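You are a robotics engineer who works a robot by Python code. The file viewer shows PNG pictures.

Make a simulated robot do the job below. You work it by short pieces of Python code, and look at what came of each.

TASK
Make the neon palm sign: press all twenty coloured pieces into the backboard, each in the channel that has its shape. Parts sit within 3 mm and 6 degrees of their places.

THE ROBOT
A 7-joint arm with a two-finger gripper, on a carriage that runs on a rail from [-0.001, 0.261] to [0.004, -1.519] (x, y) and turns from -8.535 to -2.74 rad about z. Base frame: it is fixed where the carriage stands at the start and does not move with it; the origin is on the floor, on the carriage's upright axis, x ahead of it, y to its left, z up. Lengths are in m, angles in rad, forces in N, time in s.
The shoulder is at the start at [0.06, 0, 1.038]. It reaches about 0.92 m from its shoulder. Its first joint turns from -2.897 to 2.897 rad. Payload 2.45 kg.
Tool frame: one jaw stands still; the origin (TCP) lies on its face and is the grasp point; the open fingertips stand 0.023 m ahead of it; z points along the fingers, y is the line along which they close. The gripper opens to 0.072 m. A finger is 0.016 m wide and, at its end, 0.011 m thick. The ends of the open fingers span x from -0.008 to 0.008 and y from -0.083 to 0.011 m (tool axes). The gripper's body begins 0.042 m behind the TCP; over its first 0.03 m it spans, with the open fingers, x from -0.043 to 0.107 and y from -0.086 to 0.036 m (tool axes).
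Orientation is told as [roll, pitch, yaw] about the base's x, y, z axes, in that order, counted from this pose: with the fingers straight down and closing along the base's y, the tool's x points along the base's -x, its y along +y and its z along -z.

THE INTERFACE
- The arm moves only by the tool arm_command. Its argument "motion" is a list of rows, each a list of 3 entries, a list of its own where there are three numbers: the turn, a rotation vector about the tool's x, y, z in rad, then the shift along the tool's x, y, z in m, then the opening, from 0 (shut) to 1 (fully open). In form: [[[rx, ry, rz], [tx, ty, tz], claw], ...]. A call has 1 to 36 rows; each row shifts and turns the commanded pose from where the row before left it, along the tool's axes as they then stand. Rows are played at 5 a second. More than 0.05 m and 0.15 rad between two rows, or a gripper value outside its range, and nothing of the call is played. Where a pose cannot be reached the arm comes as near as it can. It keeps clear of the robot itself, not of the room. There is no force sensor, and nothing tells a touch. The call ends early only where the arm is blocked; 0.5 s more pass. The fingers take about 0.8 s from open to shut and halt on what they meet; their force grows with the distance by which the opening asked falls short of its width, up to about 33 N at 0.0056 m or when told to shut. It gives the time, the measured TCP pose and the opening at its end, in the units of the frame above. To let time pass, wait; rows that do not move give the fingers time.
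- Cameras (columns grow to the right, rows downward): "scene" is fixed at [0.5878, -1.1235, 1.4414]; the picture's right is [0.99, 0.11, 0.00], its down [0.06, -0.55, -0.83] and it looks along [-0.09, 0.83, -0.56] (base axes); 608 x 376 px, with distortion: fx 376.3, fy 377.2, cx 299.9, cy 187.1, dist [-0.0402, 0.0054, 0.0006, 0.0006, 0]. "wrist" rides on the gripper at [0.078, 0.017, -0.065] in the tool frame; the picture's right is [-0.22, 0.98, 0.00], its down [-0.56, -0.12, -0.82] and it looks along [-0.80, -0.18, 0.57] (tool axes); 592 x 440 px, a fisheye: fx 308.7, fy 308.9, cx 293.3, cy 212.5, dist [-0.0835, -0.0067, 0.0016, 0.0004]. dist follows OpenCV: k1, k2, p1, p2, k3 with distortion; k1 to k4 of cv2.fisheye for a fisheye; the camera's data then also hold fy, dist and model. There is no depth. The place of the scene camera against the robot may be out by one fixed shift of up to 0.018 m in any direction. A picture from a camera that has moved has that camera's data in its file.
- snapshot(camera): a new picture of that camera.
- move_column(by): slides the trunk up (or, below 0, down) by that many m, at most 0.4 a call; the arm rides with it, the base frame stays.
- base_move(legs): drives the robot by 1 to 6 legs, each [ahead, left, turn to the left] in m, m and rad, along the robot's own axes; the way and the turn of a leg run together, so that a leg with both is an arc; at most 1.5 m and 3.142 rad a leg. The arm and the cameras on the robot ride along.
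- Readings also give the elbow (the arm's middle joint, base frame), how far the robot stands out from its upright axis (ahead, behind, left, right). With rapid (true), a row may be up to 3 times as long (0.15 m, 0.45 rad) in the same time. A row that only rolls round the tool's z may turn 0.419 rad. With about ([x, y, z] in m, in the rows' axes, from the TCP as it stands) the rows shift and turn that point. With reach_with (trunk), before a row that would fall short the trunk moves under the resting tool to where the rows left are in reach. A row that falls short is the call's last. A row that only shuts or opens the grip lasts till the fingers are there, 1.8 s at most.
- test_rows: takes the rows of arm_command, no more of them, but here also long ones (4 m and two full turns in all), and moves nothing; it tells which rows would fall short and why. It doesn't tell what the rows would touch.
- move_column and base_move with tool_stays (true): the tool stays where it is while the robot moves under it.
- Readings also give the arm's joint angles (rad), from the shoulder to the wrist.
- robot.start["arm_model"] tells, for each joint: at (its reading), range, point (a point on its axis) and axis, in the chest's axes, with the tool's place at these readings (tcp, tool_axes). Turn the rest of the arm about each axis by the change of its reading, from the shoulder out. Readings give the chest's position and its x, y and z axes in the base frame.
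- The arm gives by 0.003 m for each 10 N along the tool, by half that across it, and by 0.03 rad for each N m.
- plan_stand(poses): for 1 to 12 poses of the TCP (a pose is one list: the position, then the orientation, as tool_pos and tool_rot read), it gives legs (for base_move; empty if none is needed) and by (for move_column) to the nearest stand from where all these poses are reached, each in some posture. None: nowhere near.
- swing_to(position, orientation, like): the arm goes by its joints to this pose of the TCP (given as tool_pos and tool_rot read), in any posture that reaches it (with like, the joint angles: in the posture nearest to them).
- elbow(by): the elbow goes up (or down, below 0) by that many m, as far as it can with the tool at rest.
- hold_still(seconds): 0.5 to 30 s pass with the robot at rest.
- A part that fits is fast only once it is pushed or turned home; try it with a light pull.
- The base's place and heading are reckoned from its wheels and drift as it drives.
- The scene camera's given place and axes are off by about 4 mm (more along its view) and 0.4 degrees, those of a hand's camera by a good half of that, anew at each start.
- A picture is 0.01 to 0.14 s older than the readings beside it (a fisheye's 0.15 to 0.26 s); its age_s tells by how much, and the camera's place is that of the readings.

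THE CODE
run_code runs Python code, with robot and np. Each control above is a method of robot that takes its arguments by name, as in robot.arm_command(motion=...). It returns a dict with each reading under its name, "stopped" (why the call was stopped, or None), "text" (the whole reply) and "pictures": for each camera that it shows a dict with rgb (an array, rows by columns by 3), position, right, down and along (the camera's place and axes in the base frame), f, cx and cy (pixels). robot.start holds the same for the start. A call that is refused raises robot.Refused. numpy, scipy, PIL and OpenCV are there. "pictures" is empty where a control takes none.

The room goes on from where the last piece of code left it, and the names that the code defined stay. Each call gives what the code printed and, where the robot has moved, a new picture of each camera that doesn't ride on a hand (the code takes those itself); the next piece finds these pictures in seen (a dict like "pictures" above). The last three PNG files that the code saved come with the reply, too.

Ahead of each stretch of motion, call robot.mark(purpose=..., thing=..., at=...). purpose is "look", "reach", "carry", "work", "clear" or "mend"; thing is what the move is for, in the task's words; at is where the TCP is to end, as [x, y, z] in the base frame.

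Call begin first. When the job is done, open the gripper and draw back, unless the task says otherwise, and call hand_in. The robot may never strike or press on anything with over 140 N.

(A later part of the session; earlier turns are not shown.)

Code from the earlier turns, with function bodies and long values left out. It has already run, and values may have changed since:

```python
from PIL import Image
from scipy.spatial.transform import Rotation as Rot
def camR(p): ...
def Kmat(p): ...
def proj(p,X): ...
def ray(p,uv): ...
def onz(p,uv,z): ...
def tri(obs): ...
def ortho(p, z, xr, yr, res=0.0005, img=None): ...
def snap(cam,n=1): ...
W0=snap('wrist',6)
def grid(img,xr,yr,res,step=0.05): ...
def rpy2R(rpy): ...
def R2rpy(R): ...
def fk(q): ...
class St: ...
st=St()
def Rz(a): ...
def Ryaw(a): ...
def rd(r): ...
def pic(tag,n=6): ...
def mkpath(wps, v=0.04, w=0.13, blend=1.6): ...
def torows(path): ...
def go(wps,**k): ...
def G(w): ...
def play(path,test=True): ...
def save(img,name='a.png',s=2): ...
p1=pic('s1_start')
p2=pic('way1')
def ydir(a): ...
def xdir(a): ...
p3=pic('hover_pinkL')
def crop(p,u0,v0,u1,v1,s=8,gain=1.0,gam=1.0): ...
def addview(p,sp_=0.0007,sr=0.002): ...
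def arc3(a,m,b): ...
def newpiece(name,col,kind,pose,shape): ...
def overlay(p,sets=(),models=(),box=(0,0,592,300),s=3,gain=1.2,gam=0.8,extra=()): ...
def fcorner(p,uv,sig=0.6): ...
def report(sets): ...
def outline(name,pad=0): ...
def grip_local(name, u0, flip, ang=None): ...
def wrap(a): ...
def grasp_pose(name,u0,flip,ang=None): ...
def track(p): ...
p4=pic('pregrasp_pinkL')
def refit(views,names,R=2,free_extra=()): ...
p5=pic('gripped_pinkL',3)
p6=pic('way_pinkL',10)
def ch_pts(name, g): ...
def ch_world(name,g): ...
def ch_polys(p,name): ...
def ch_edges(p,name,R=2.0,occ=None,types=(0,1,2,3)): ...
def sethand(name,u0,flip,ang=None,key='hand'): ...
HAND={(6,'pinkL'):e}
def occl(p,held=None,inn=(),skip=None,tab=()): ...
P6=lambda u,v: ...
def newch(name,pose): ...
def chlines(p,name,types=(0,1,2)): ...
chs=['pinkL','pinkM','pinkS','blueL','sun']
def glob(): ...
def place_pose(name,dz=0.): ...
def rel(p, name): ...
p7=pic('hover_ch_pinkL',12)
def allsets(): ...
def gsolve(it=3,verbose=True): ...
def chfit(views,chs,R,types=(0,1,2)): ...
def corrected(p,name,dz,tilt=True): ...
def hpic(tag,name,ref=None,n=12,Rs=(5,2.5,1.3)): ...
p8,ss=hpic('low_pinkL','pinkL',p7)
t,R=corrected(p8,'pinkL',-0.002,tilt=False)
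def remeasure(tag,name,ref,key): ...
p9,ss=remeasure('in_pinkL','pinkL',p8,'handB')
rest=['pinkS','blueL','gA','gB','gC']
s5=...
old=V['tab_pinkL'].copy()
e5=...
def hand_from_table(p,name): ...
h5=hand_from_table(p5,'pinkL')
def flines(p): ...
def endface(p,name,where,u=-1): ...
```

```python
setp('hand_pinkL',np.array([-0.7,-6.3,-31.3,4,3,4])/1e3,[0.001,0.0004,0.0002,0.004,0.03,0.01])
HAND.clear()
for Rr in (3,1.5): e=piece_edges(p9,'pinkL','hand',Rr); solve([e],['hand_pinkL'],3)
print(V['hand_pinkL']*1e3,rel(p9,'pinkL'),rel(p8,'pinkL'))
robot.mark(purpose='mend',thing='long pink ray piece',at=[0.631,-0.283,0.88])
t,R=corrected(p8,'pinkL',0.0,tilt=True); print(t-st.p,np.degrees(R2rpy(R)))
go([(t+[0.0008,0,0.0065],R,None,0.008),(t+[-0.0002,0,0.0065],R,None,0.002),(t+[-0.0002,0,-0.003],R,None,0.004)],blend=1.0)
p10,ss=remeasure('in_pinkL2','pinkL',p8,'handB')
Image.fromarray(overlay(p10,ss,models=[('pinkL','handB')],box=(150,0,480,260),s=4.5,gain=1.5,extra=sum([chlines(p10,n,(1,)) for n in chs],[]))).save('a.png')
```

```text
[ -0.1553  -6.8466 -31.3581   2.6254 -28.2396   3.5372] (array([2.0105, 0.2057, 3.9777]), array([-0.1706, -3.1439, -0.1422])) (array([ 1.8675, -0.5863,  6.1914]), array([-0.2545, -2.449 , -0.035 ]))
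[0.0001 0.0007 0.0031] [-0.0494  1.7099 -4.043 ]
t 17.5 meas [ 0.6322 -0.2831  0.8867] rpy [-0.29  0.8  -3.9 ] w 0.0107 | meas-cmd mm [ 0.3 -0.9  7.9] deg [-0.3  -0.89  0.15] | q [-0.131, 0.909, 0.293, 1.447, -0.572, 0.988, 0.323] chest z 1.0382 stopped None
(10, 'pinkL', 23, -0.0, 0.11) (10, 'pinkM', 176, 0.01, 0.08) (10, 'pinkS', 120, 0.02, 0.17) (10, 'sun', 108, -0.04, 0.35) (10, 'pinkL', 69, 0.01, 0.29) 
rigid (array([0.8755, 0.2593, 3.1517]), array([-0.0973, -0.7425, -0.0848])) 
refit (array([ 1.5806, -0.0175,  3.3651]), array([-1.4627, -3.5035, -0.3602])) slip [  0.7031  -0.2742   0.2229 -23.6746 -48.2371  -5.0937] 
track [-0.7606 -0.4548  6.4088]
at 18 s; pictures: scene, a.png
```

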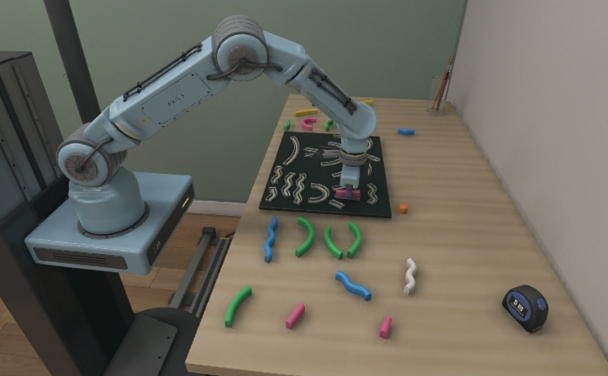

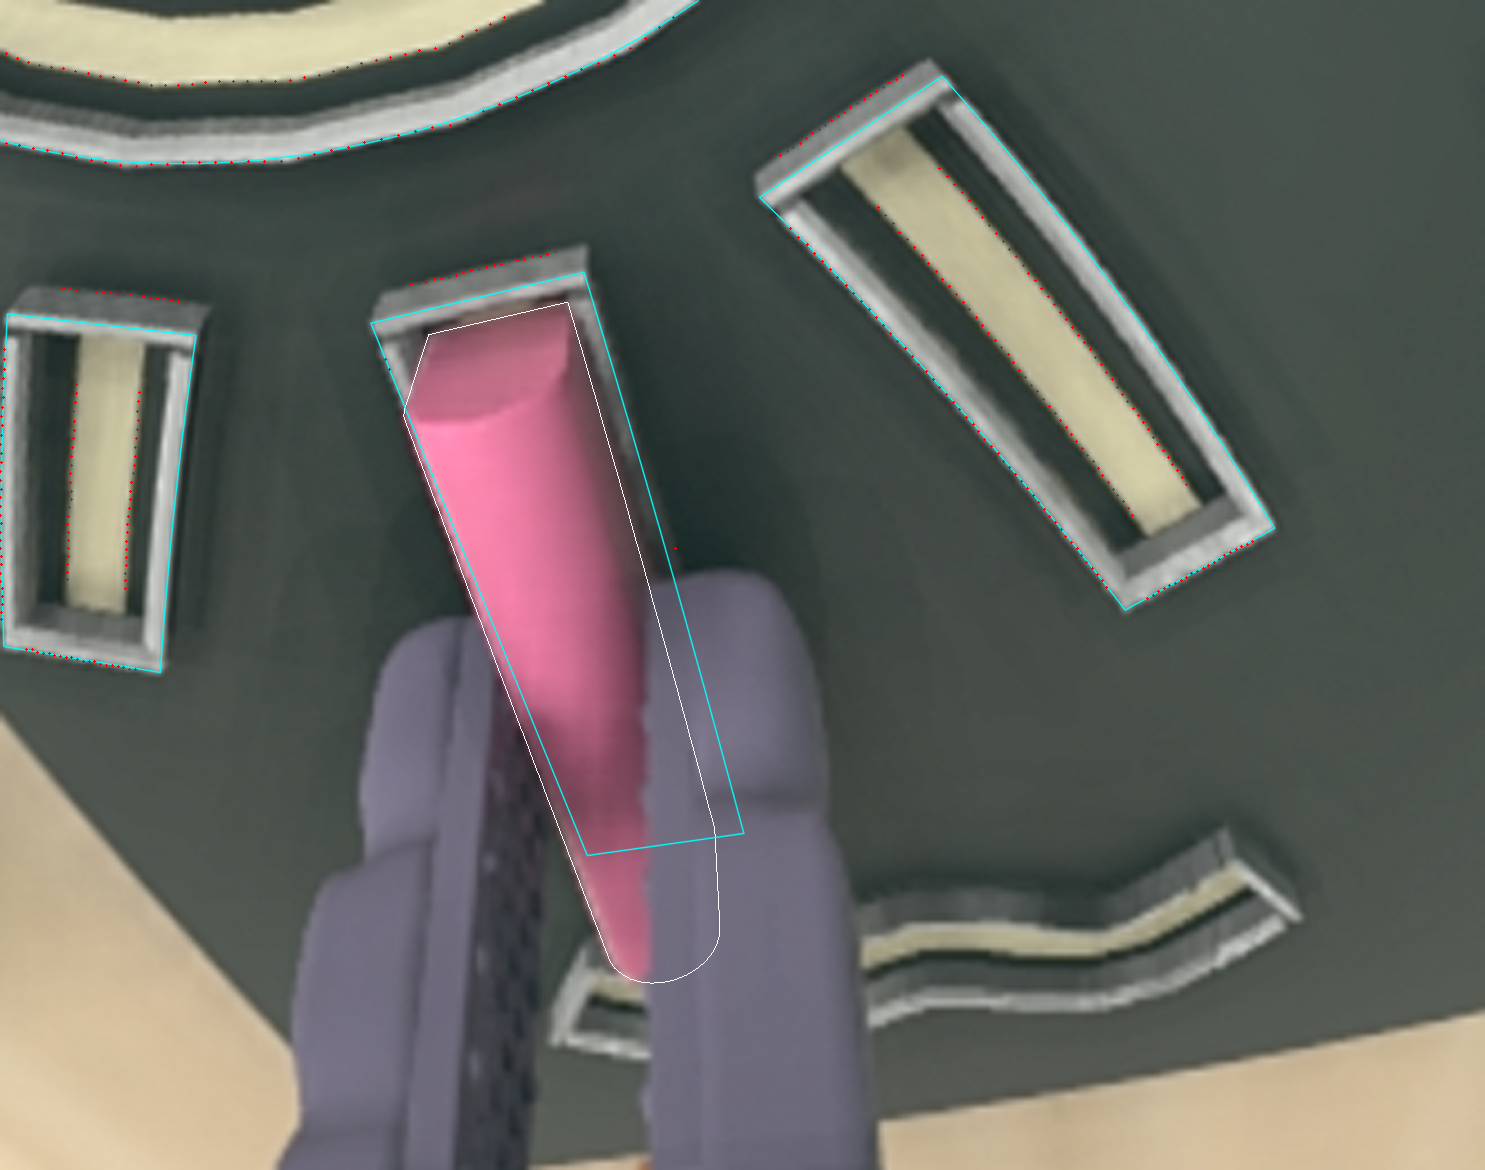

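```python
t0=st.p.copy(); d=-xdir(V['ch_pinkL'][2])
play([(t0+[0,0,0.003],st.R,0.),(t0+[0,0,0.005]+0.0005*d,st.R,0.),(t0+[0,0,0.005]+0.0018*d,st.R,0.),(t0+[0,0,0.004]+0.002*d,st.R,0.),(t0+[0,0,0.001]+0.0016*d,st.R,0.),(t0+[0,0,-0.002]+0.0014*d,st.R,0.)])
V['hand_pinkL'][:]=V['handB_pinkL']
p11,ss=remeasure('in_pinkL3','pinkL',p8,'handB')
Image.fromarray(overlay(p11,ss,models=[('pinkL','handB')],box=(150,0,480,260),s=4.5,gain=1.5,extra=sum([chlines(p11,n,(1,)) for n in chs],[]))).save('a.png')
```

```text
t 18.9 meas [ 0.63   -0.2835  0.8851] rpy [-0.23  0.97 -3.84] w 0.0107 | meas-cmd mm [-0.5 -1.3  8.3] deg [-0.23 -0.72  0.21] | q [-0.129, 0.909, 0.293, 1.449, -0.569, 0.99, 0.319] chest z 1.0383 stopped None
(11, 'pinkL', 23, 0.05, 0.2) (11, 'pinkM', 176, 0.04, 0.09) (11, 'pinkS', 120, 0.0, 0.18) (11, 'sun', 119, -0.05, 0.35) (11, 'pinkL', 64, -0.06, 0.46) 
rigid (array([ 1.269 , -0.0406,  3.3208]), array([-1.3845, -3.4653, -0.3576])) 
refit (array([ 1.4316, -0.0297,  3.085 ]), array([-1.1526, -3.7976, -0.2953])) slip [ 0.1663  0.0124 -0.2331  4.0534 -5.7907  1.1112] 
track [ 0.3415 -0.5906  8.3744]
at 19 s; pictures: scene, a.png
```

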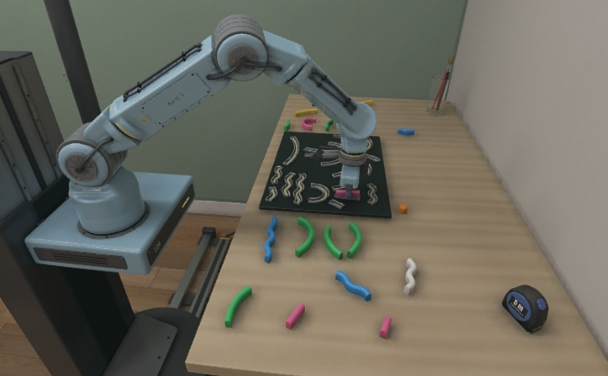

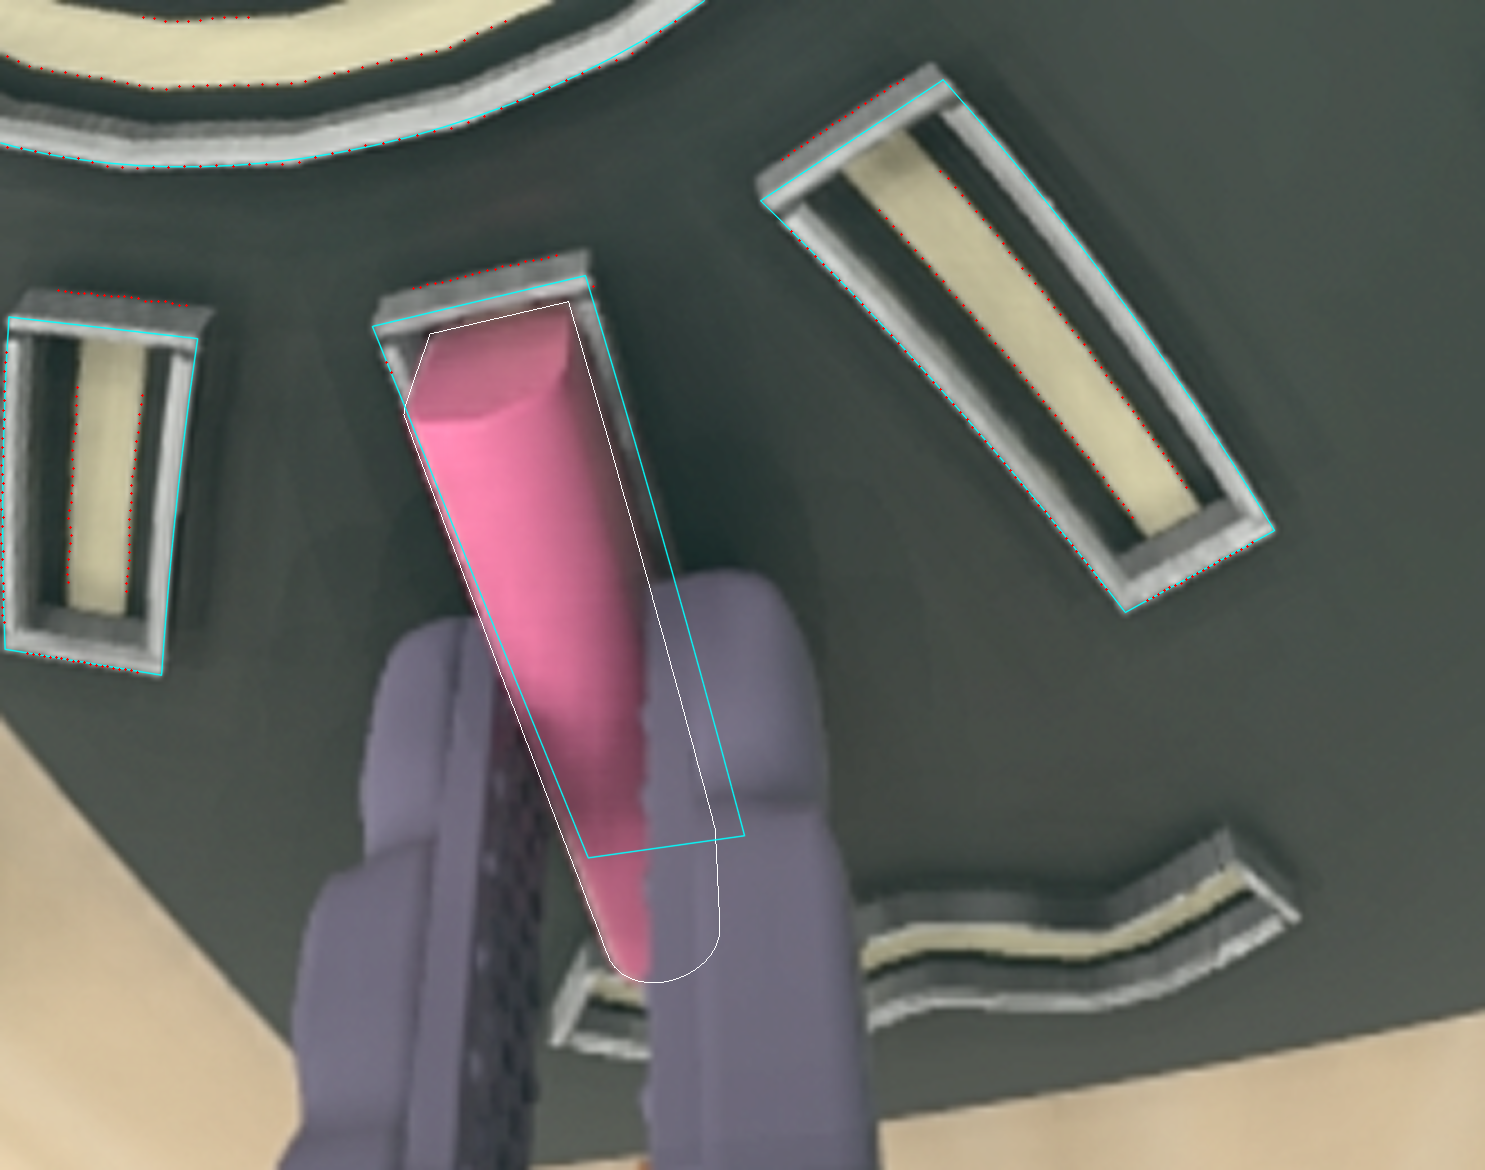

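```python
t0=st.p.copy()
play([(t0+[0,0,0.005],st.R,0.),(t0+[0,0,0.009]+0.0003*d,st.R,0.),(t0+[0,0,0.0095]+0.0008*d,st.R,0.)])
V['hand_pinkL'][:]=V['handB_pinkL']
p12,ss=remeasure('in_pinkL4','pinkL',p8,'handB')
Image.fromarray(overlay(p12,ss,models=[('pinkL','handB')],box=(150,0,480,260),s=4.5,gain=1.5,extra=sum([chlines(p12,n,(1,)) for n in chs],[]))).save('a.png')
```

```text
t 19.9 meas [ 0.6305 -0.2837  0.8872] rpy [-0.11  1.32 -4.01] w 0.0107 | meas-cmd mm [ 0.8 -1.6  0.9] deg [-0.09 -0.39  0.03] | q [-0.127, 0.904, 0.297, 1.454, -0.565, 0.997, 0.312] chest z 1.0368 stopped None
(12, 'pinkL', 20, -0.03, 0.1) (12, 'pinkM', 173, 0.0, 0.1) (12, 'pinkS', 117, 0.02, 0.19) (12, 'sun', 145, 0.03, 0.34) (12, 'pinkL', 66, -0.07, 0.44) 
rigid (array([-0.5384, -0.0826,  2.8111]), array([-1.184 , -3.0842, -0.2576])) 
refit (array([ 0.9999, -0.1743,  2.0443]), array([-0.3527, -4.478 ,  0.2564])) slip [  1.5599  -0.0822  -0.7232  14.4353 -24.3113   9.1345] 
track [-0.4424 -0.5769 -1.4035]
at 20 s; pictures: scene, a.png
```

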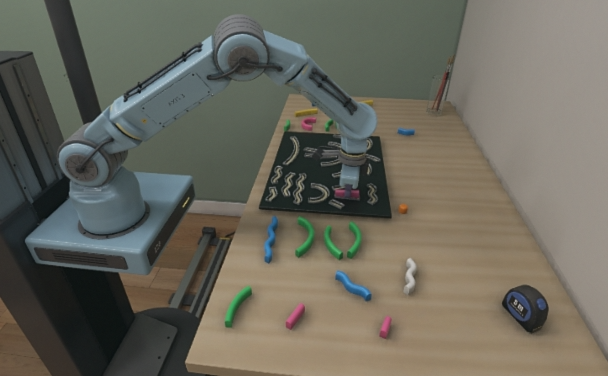

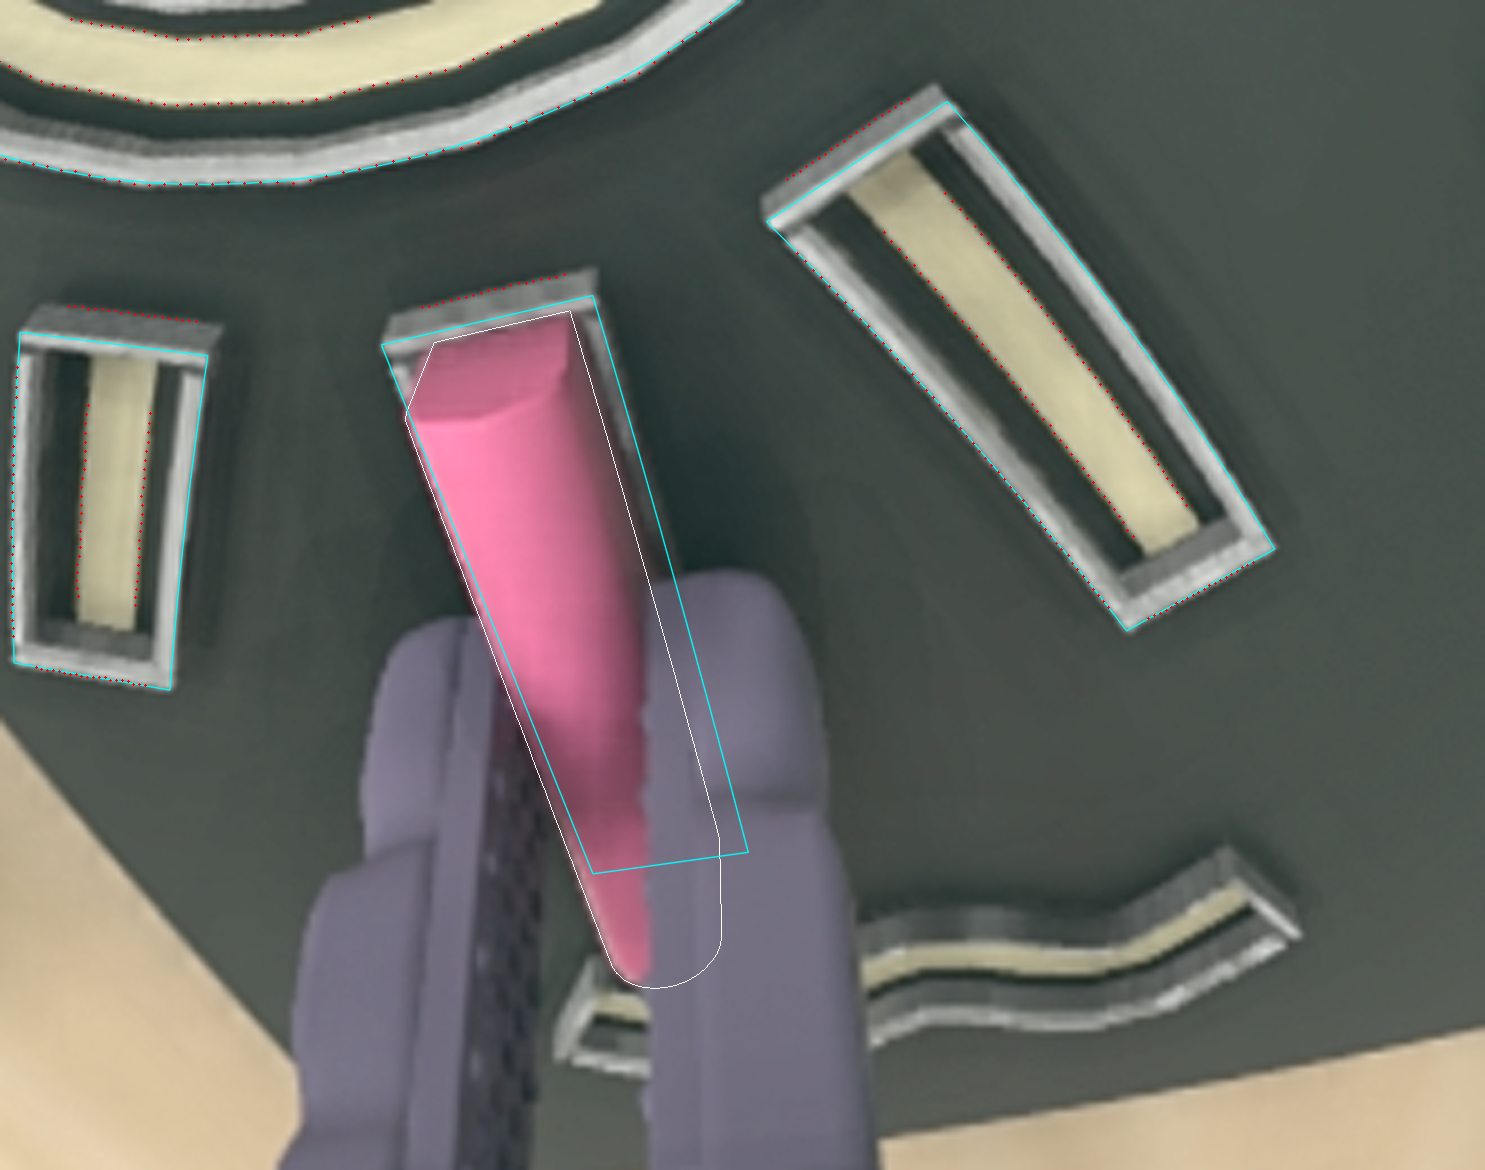

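```python
robot.mark(purpose='work',thing='long pink ray piece',at=[0.630,-0.283,0.88])
t,R=corrected(p12,'pinkL',0.0,tilt=True); t=t+0.0005*d
Rm=Rot.from_matrix(np.array([st.R,R])).mean().as_matrix(); tm=(st.p+t)/2
play([(tm,Rm,0.),(t+[0,0,-0.001],R,0.),(t+[0,0,-0.004],R,0.),(t+[0,0,-0.007],R,0.)])
p13,ss=hpic('in_pinkL5','pinkL',p8); print(rel(p13,'pinkL'),track(p13)[0]*1e3)
Image.fromarray(overlay(p13,ss,models=[('pinkL','hand')],box=(150,0,480,260),s=4.5,gain=1.5,extra=sum([chlines(p13,n,(1,)) for n in chs],[]))).save('a.png')
```

```text
t 20.9 meas [ 0.6311 -0.2838  0.8843] rpy [ 0.8   4.58 -3.84] w 0.0107 | meas-cmd mm [-0.3 -1.   7.7] deg [-0.33 -0.19 -0.09] | q [-0.11, 0.935, 0.314, 1.403, -0.555, 1.073, 0.25] chest z 1.0385 stopped None
(array([-0.1805, -0.5521,  1.0765]), array([-0.2043, -0.0031, -0.2235])) [-0.1279 -1.0452  6.6495]
at 21 s; pictures: scene, a.png
```

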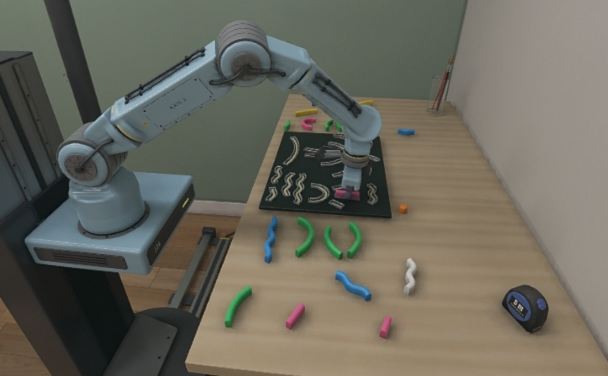

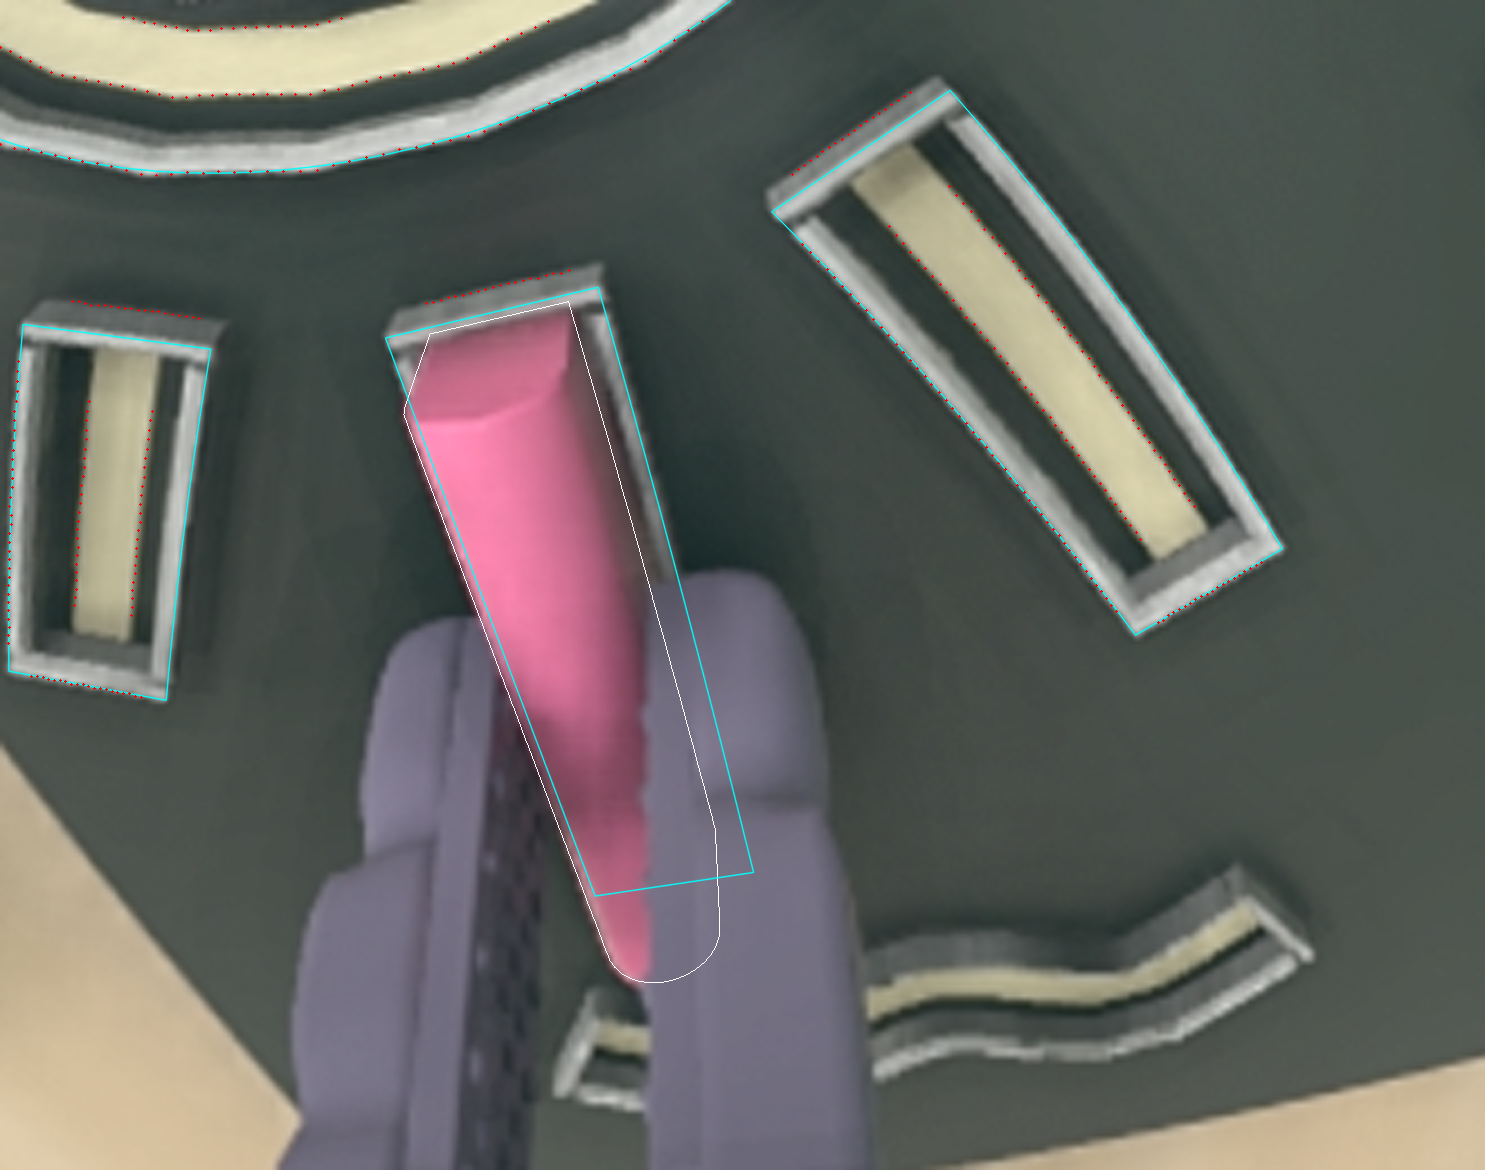

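```python
t0=st.p.copy()
play([(t0+[0,0,-0.004],st.R,0.)])
p14,ss=hpic('in_pinkL6','pinkL',p8); print(rel(p14,'pinkL'),track(p14)[0]*1e3)
play([(t0+[0,0,0.004],st.R,0.),(t0+[0,0,0.0105],st.R,0.)])
p15,ss=hpic('pull_pinkL','pinkL',p8); print(rel(p15,'pinkL'),track(p15)[0]*1e3)
Image.fromarray(np.hstack([overlay(p,models=[('pinkL','hand')],box=(220,40,330,240),s=5,gain=1.5) for p in (p13,p14,p15)])).save('a.png')
```

```text
t 21.3 meas [ 0.6311 -0.2838  0.8843] rpy [ 0.8   4.58 -3.84] w 0.0107 | meas-cmd mm [-0.3 -1.  11.7] deg [-0.33 -0.19 -0.09] | q [-0.11, 0.937, 0.314, 1.4, -0.555, 1.075, 0.248] chest z 1.0383 stopped None
(array([-0.1776, -0.5437,  1.0809]), array([-0.192 , -0.0062, -0.2196])) [-0.127  -1.0435 10.6554]
t 21.9 meas [ 0.6314 -0.2837  0.8842] rpy [ 0.86  4.93 -3.78] w 0.0107 | meas-cmd mm [ 0.  -0.9 -2.9] deg [-0.25  0.15 -0.04] | q [-0.11, 0.934, 0.314, 1.401, -0.553, 1.084, 0.243] chest z 1.0368 stopped None
(array([-0.1691, -0.4988,  1.0449]), array([-0.182 ,  0.3176, -0.2057])) [ 0.0596 -1.0158 -3.8905]
at 22 s; pictures: scene, a.png
```

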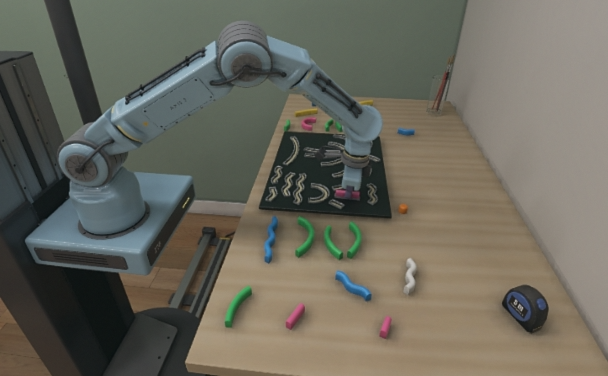

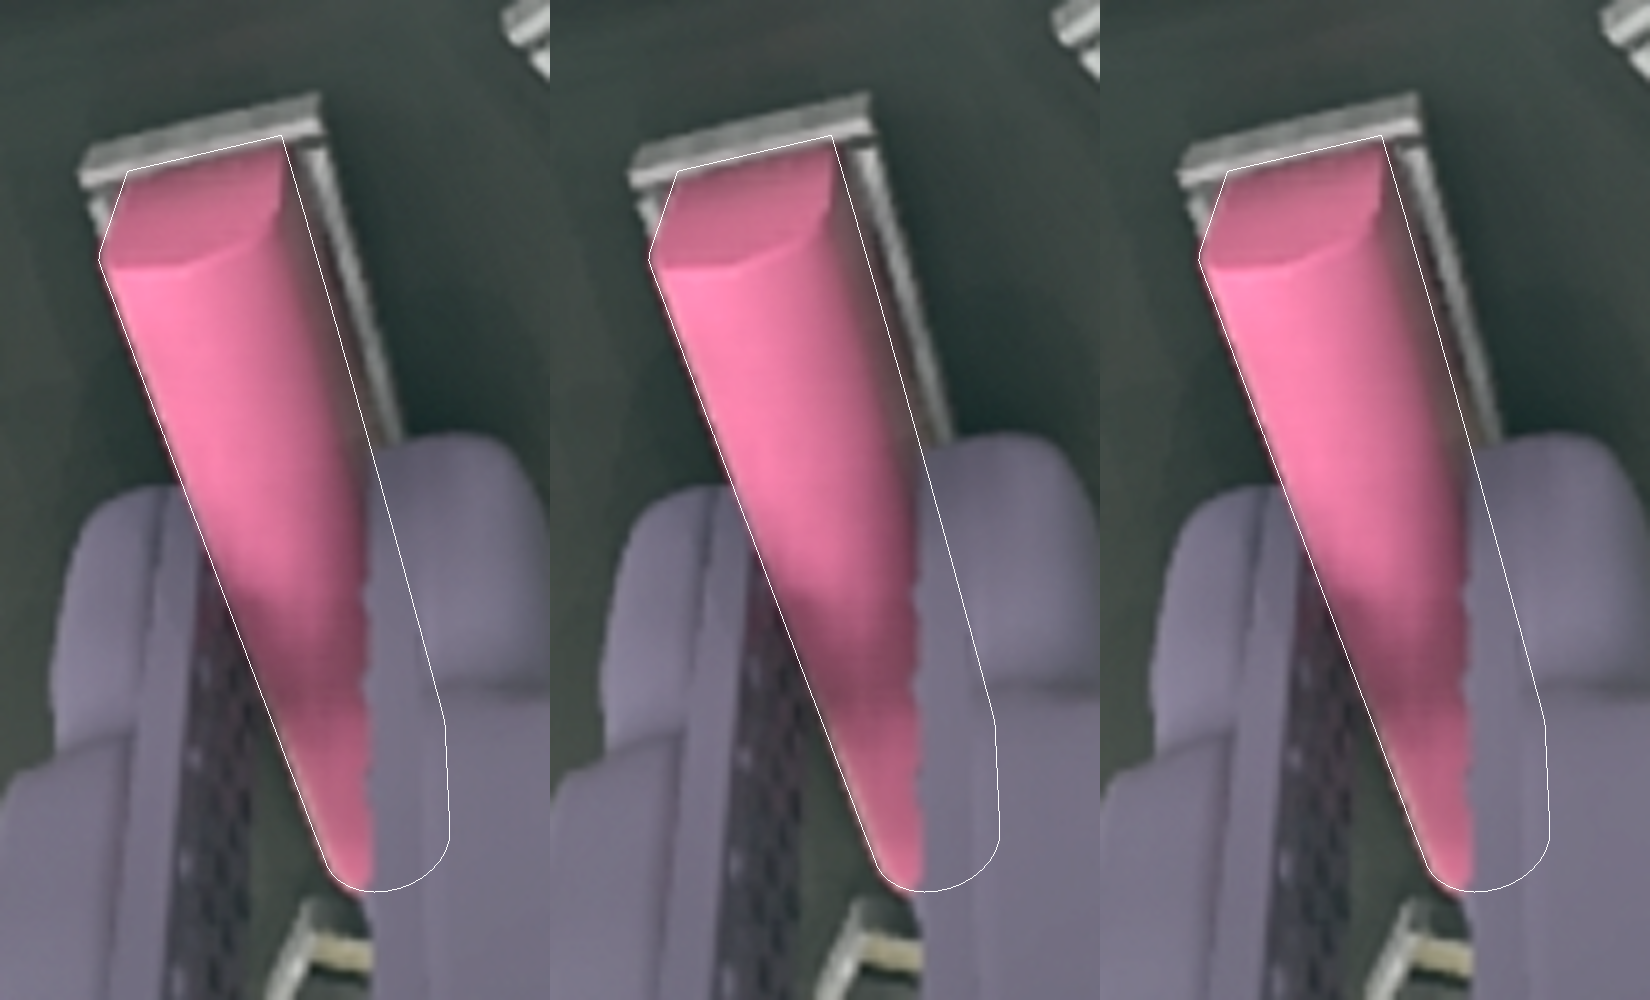

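```python
setp('in_pinkL',[-0.0002,-0.0005,0.001,0,0,-0.003],[0.0006,0.0006,0.0003,0.005,0.003,0.01]); 
V['stand0'][:]=[-0.002,0.001,0]
for Rr in (2.5,2,1.2):
    ss=chfit((W0,),chs,Rr,(0,1)); solve(ss,['stand0'],3)
report(ss); print(V['stand0'])
xr=(0.38,0.76); yr=(-0.37,0.12); res=0.00035
Image.fromarray(grid(np.clip(ortho(asview(W0),V['zb'][0]+0.002,xr,yr,res)*1.5,0,255).astype(np.uint8),xr,yr,res,0.02)).save('a.png')
xr=(0.56,0.80); yr=(-0.66,-0.28); res=0.0005
Image.fromarray(np.vstack([grid(ortho(asview(p),0.857,xr,yr,res),xr,yr,res,0.02) for p in (p1,p2)])).save('b.png')
```

```text
(0, 'pinkL', 29, -0.08, 0.31) (0, 'pinkM', 23, -0.04, 0.21) (0, 'pinkS', 12, -0.13, 0.27) (0, 'blueL', 37, 0.08, 0.17) (0, 'sun', 34, -0.08, 0.26) 
[-0.0008 -0.0002  0.001 ]
at 22 s; pictures: a.png, b.png
```

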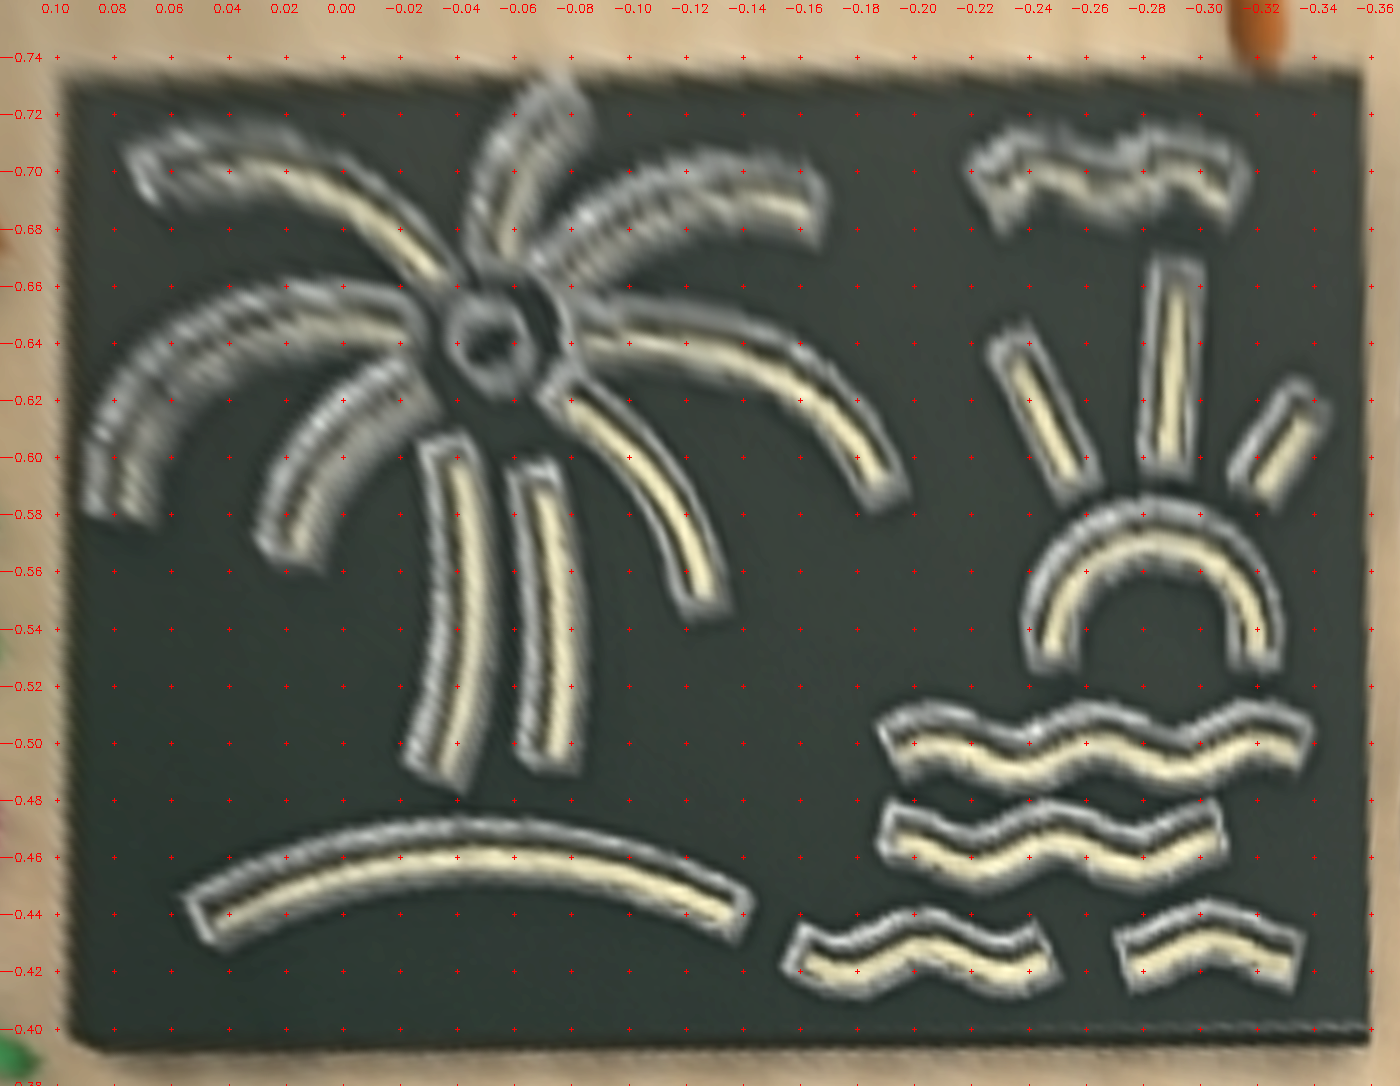

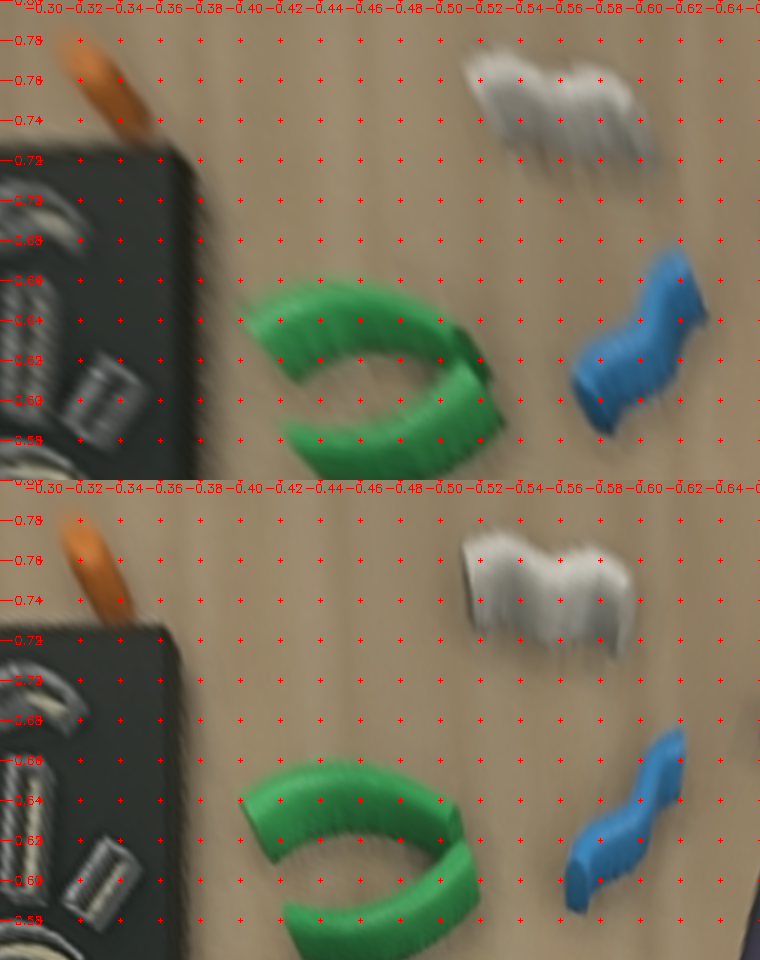

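```python
far=[0.5,0.5,0]
newpiece('blueX','blue','wave',far,[0.112,0.0044,0.056,np.pi/2,0,0]); newch('blueX',[0.461,-0.248,-np.pi/2])
newpiece('blueM','blue','wave',[0.639,-0.593,np.radians(143)],[0.084,0.0044,0.056,np.pi/2,0,0]); newch('blueM',[0.4235,-0.202,-np.pi/2])
newpiece('blueS','blue','wave',far,[0.056,0.0044,0.056,np.pi/2,0,0]); newch('blueS',[0.4245,-0.303,-np.pi/2])
newpiece('white','white','wave',[0.760,-0.554,np.radians(-97)],[0.08,0.0035,0.05,-np.pi/2,0,0]); newch('white',[0.694,-0.268,-np.pi/2])
newpiece('dot','orange','dot',[0.768,-0.322,0],[0.008,0.016,0.0195]); newch('dot',[0.638,-0.052,0])
for n in ('blueX','blueM','blueS'): PRI['sh_'+n]=(V['sh_'+n].copy(),np.array([0.003,0.0004,0.001,0.2,0.06,0.06]))
FR=dict(F1=((0.624,-0.075),(0.592,-0.109),(0.549,-0.127)),F2=((0.643,-0.082),(0.631,-0.145),(0.586,-0.189)),F3=((0.661,-0.074),(0.687,-0.115),(0.688,-0.164)),F4=((0.668,-0.056),(0.695,-0.059),(0.721,-0.076)),
 F5=((0.661,-0.034),(0.694,0.012),(0.697,0.065)),F6=((0.644,-0.024),(0.635,0.040),(0.581,0.075)),F7=((0.621,-0.027),(0.597,0.001),(0.565,0.016)),
 T1=((0.601,-0.039),(0.545,-0.044),(0.488,-0.035)),T2=((0.592,-0.068),(0.543,-0.074),(0.493,-0.073)),isl=((0.437,0.046),(0.4595,-0.046),(0.439,-0.137)))
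for n,pts in FR.items():
    ps,sh=arc3(*pts); newpiece(n,{'F':'green','T':'yellow','i':'orange'}[n[0]],'arc',far,sh); newch(n,ps)
new=['blueX','blueM','blueS','white','dot']+list(FR); chs=chs+new
for Rr in (2.5,2,1.5,1.2):
    ss=chfit((W0,p1,p2,p6,p7,p13),[n for n in new if n!='dot'],Rr,(0,1) if Rr>2 else (0,1,2))
    for e in ss: e['sig']=0.5
    sd=solve(ss,['ch_'+n for n in new if n!='dot']+['sh_'+n for n in new if n!='dot'],3)
for n in new[:4]+new[5:]: print(n,V['ch_'+n],V['sh_'+n],sd['sh_'+n])
for Rr in (4,3,2):
    ss=[piece_edges(p,n,'tab',Rr,occl(p,p.get('held'))) for p in (p1,p2,p3,p4,p6) for n in ('blueM','white','dot')]
    solve(ss,['tab_blueM','tab_white','tab_dot','sh_dot'],3)
report(ss); print(V['tab_blueM'],V['tab_white'],V['tab_dot'],V['sh_dot'])
def chlines(p,name,types=(0,1,2)):
    out=[]; us=np.linspace(-1,1,60); e=np.zeros(60); e[0]=-1; e[-1]=1
    for ty in types:
        g=np.vstack([np.c_[us,1+0*us,ty+0*us,e],np.c_[us,-1+0*us,ty+0*us,e][::-1]]); g=np.vstack([g,g[:1]])
        out.append((pw(p,ch_world(name,g)),[(255,255,0),(0,255,255),(255,0,255),(0,255,0),(0,128,255)][ty]))
    return out
Image.fromarray(overlay(W0,box=(330,95,570,245),s=7,gain=1.5,extra=sum([chlines(W0,n,(1,)) for n in chs],[]))).save('a.png')
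Image.fromarray(np.hstack([overlay(p,ss,models=[(n,'tab') for n in ('blueM','white','dot')],box=b,s=4) for p,b in ((p2,(360,170,560,270)),(p3,(430,190,580,290)))])).save('b.png')
```

```text
blueX [ 0.463  -0.2492 -1.5547] [ 0.1122  0.0044  0.0566  1.5521 -0.0278  0.1372] [0.0005 0.0002 0.0007 0.0658 0.0561 0.0427]
blueM [ 0.4254 -0.2035 -1.568 ] [ 0.084   0.0045  0.056   1.5446  0.0069 -0.0063] [0.0006 0.0003 0.0009 0.072  0.0545 0.0512]
blueS [ 0.4281 -0.3027 -1.5166] [ 0.0549  0.0044  0.0562  1.6557  0.025  -0.    ] [0.0024 0.0003 0.001  0.1449 0.0556 0.06  ]
white [ 0.6968 -0.2686 -1.5546] [ 0.0831  0.0039  0.0448 -1.4966  0.0406 -0.0475] [0.0004 0.0001 0.0005 0.0427 0.053  0.0399]
F1 [ 0.5907 -0.1098 -2.5236] [ 0.0897 -0.4338 -0.0454 -0.004   0.0009] [0.0018 0.0687 0.1015 0.0758 0.0299]
F2 [ 0.6335 -0.1448 -1.9739] [ 0.1282 -0.6687 -0.1373  0.0302  0.0111] [0.0009 0.04   0.0363 0.0441 0.0281]
F3 [ 0.6859 -0.112  -1.1992] [ 0.0956 -0.584  -0.1234 -0.0024 -0.0003] [0.0015 0.0625 0.07   0.0662 0.0296]
F4 [ 0.6952 -0.0598 -0.4344] [ 0.0546 -0.3798  0.0037  0.0078  0.0005] [0.0022 0.1178 0.1246 0.0778 0.03  ]
F5 [0.6818 0.005  1.2012] [ 0.1258  0.1306 -0.0585  0.0147  0.0002] [0.0032 0.0821 0.1234 0.0779 0.03  ]
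F6 [0.6385 0.0421 2.0844] [ 0.136   0.9174  0.0522  0.0025 -0.0006] [0.0031 0.0759 0.1156 0.0775 0.03  ]
F7 [0.6012 0.002  2.4624] [ 0.0748  0.4556  0.0117 -0.0049 -0.0001] [0.0021 0.1242 0.1269 0.0782 0.03  ]
T1 [ 0.5439 -0.044   3.1029] [ 0.1116 -0.2822 -0.0223 -0.0002  0.0009] [0.0015 0.0682 0.1024 0.0758 0.0299]
T2 [ 0.542  -0.0751 -3.0936] [ 0.0955 -0.1881 -0.018   0.0031  0.0001] [0.0015 0.0709 0.1045 0.0759 0.0299]
isl [ 0.4613 -0.0456 -1.5563] [ 0.1909 -0.483  -0.0058  0.0153  0.0009] [0.0013 0.0434 0.0507 0.0674 0.0298]
(1, 'blueM', 35, 0.05, 0.07) (1, 'white', 26, 0.02, 0.24) (1, 'dot', 5, -0.03, 0.22) (2, 'blueM', 51, 0.03, 0.13) (2, 'white', 46, 0.04, 0.47) (2, 'dot', 10, -0.05, 0.31) (3, 'blueM', 38, 0.12, 0.24) (3, 'white', 48, -0.11, 0.55) (4, 'blueM', 32, 0.11, 0.41) (4, 'white', 50, -0.27, 0.57) (6, 'blueM', 29, 0.16, 0.22) (6, 'white', 7, -0.34, 0.35) (6, 'dot', 24, 0.08, 0.29) 
[ 0.6426 -0.5946  2.4597] [ 0.7643 -0.5534 -1.7564] [ 0.7759 -0.318   0.    ] [0.0106 0.015  0.0193]
at 22 s; pictures: a.png, b.png
```

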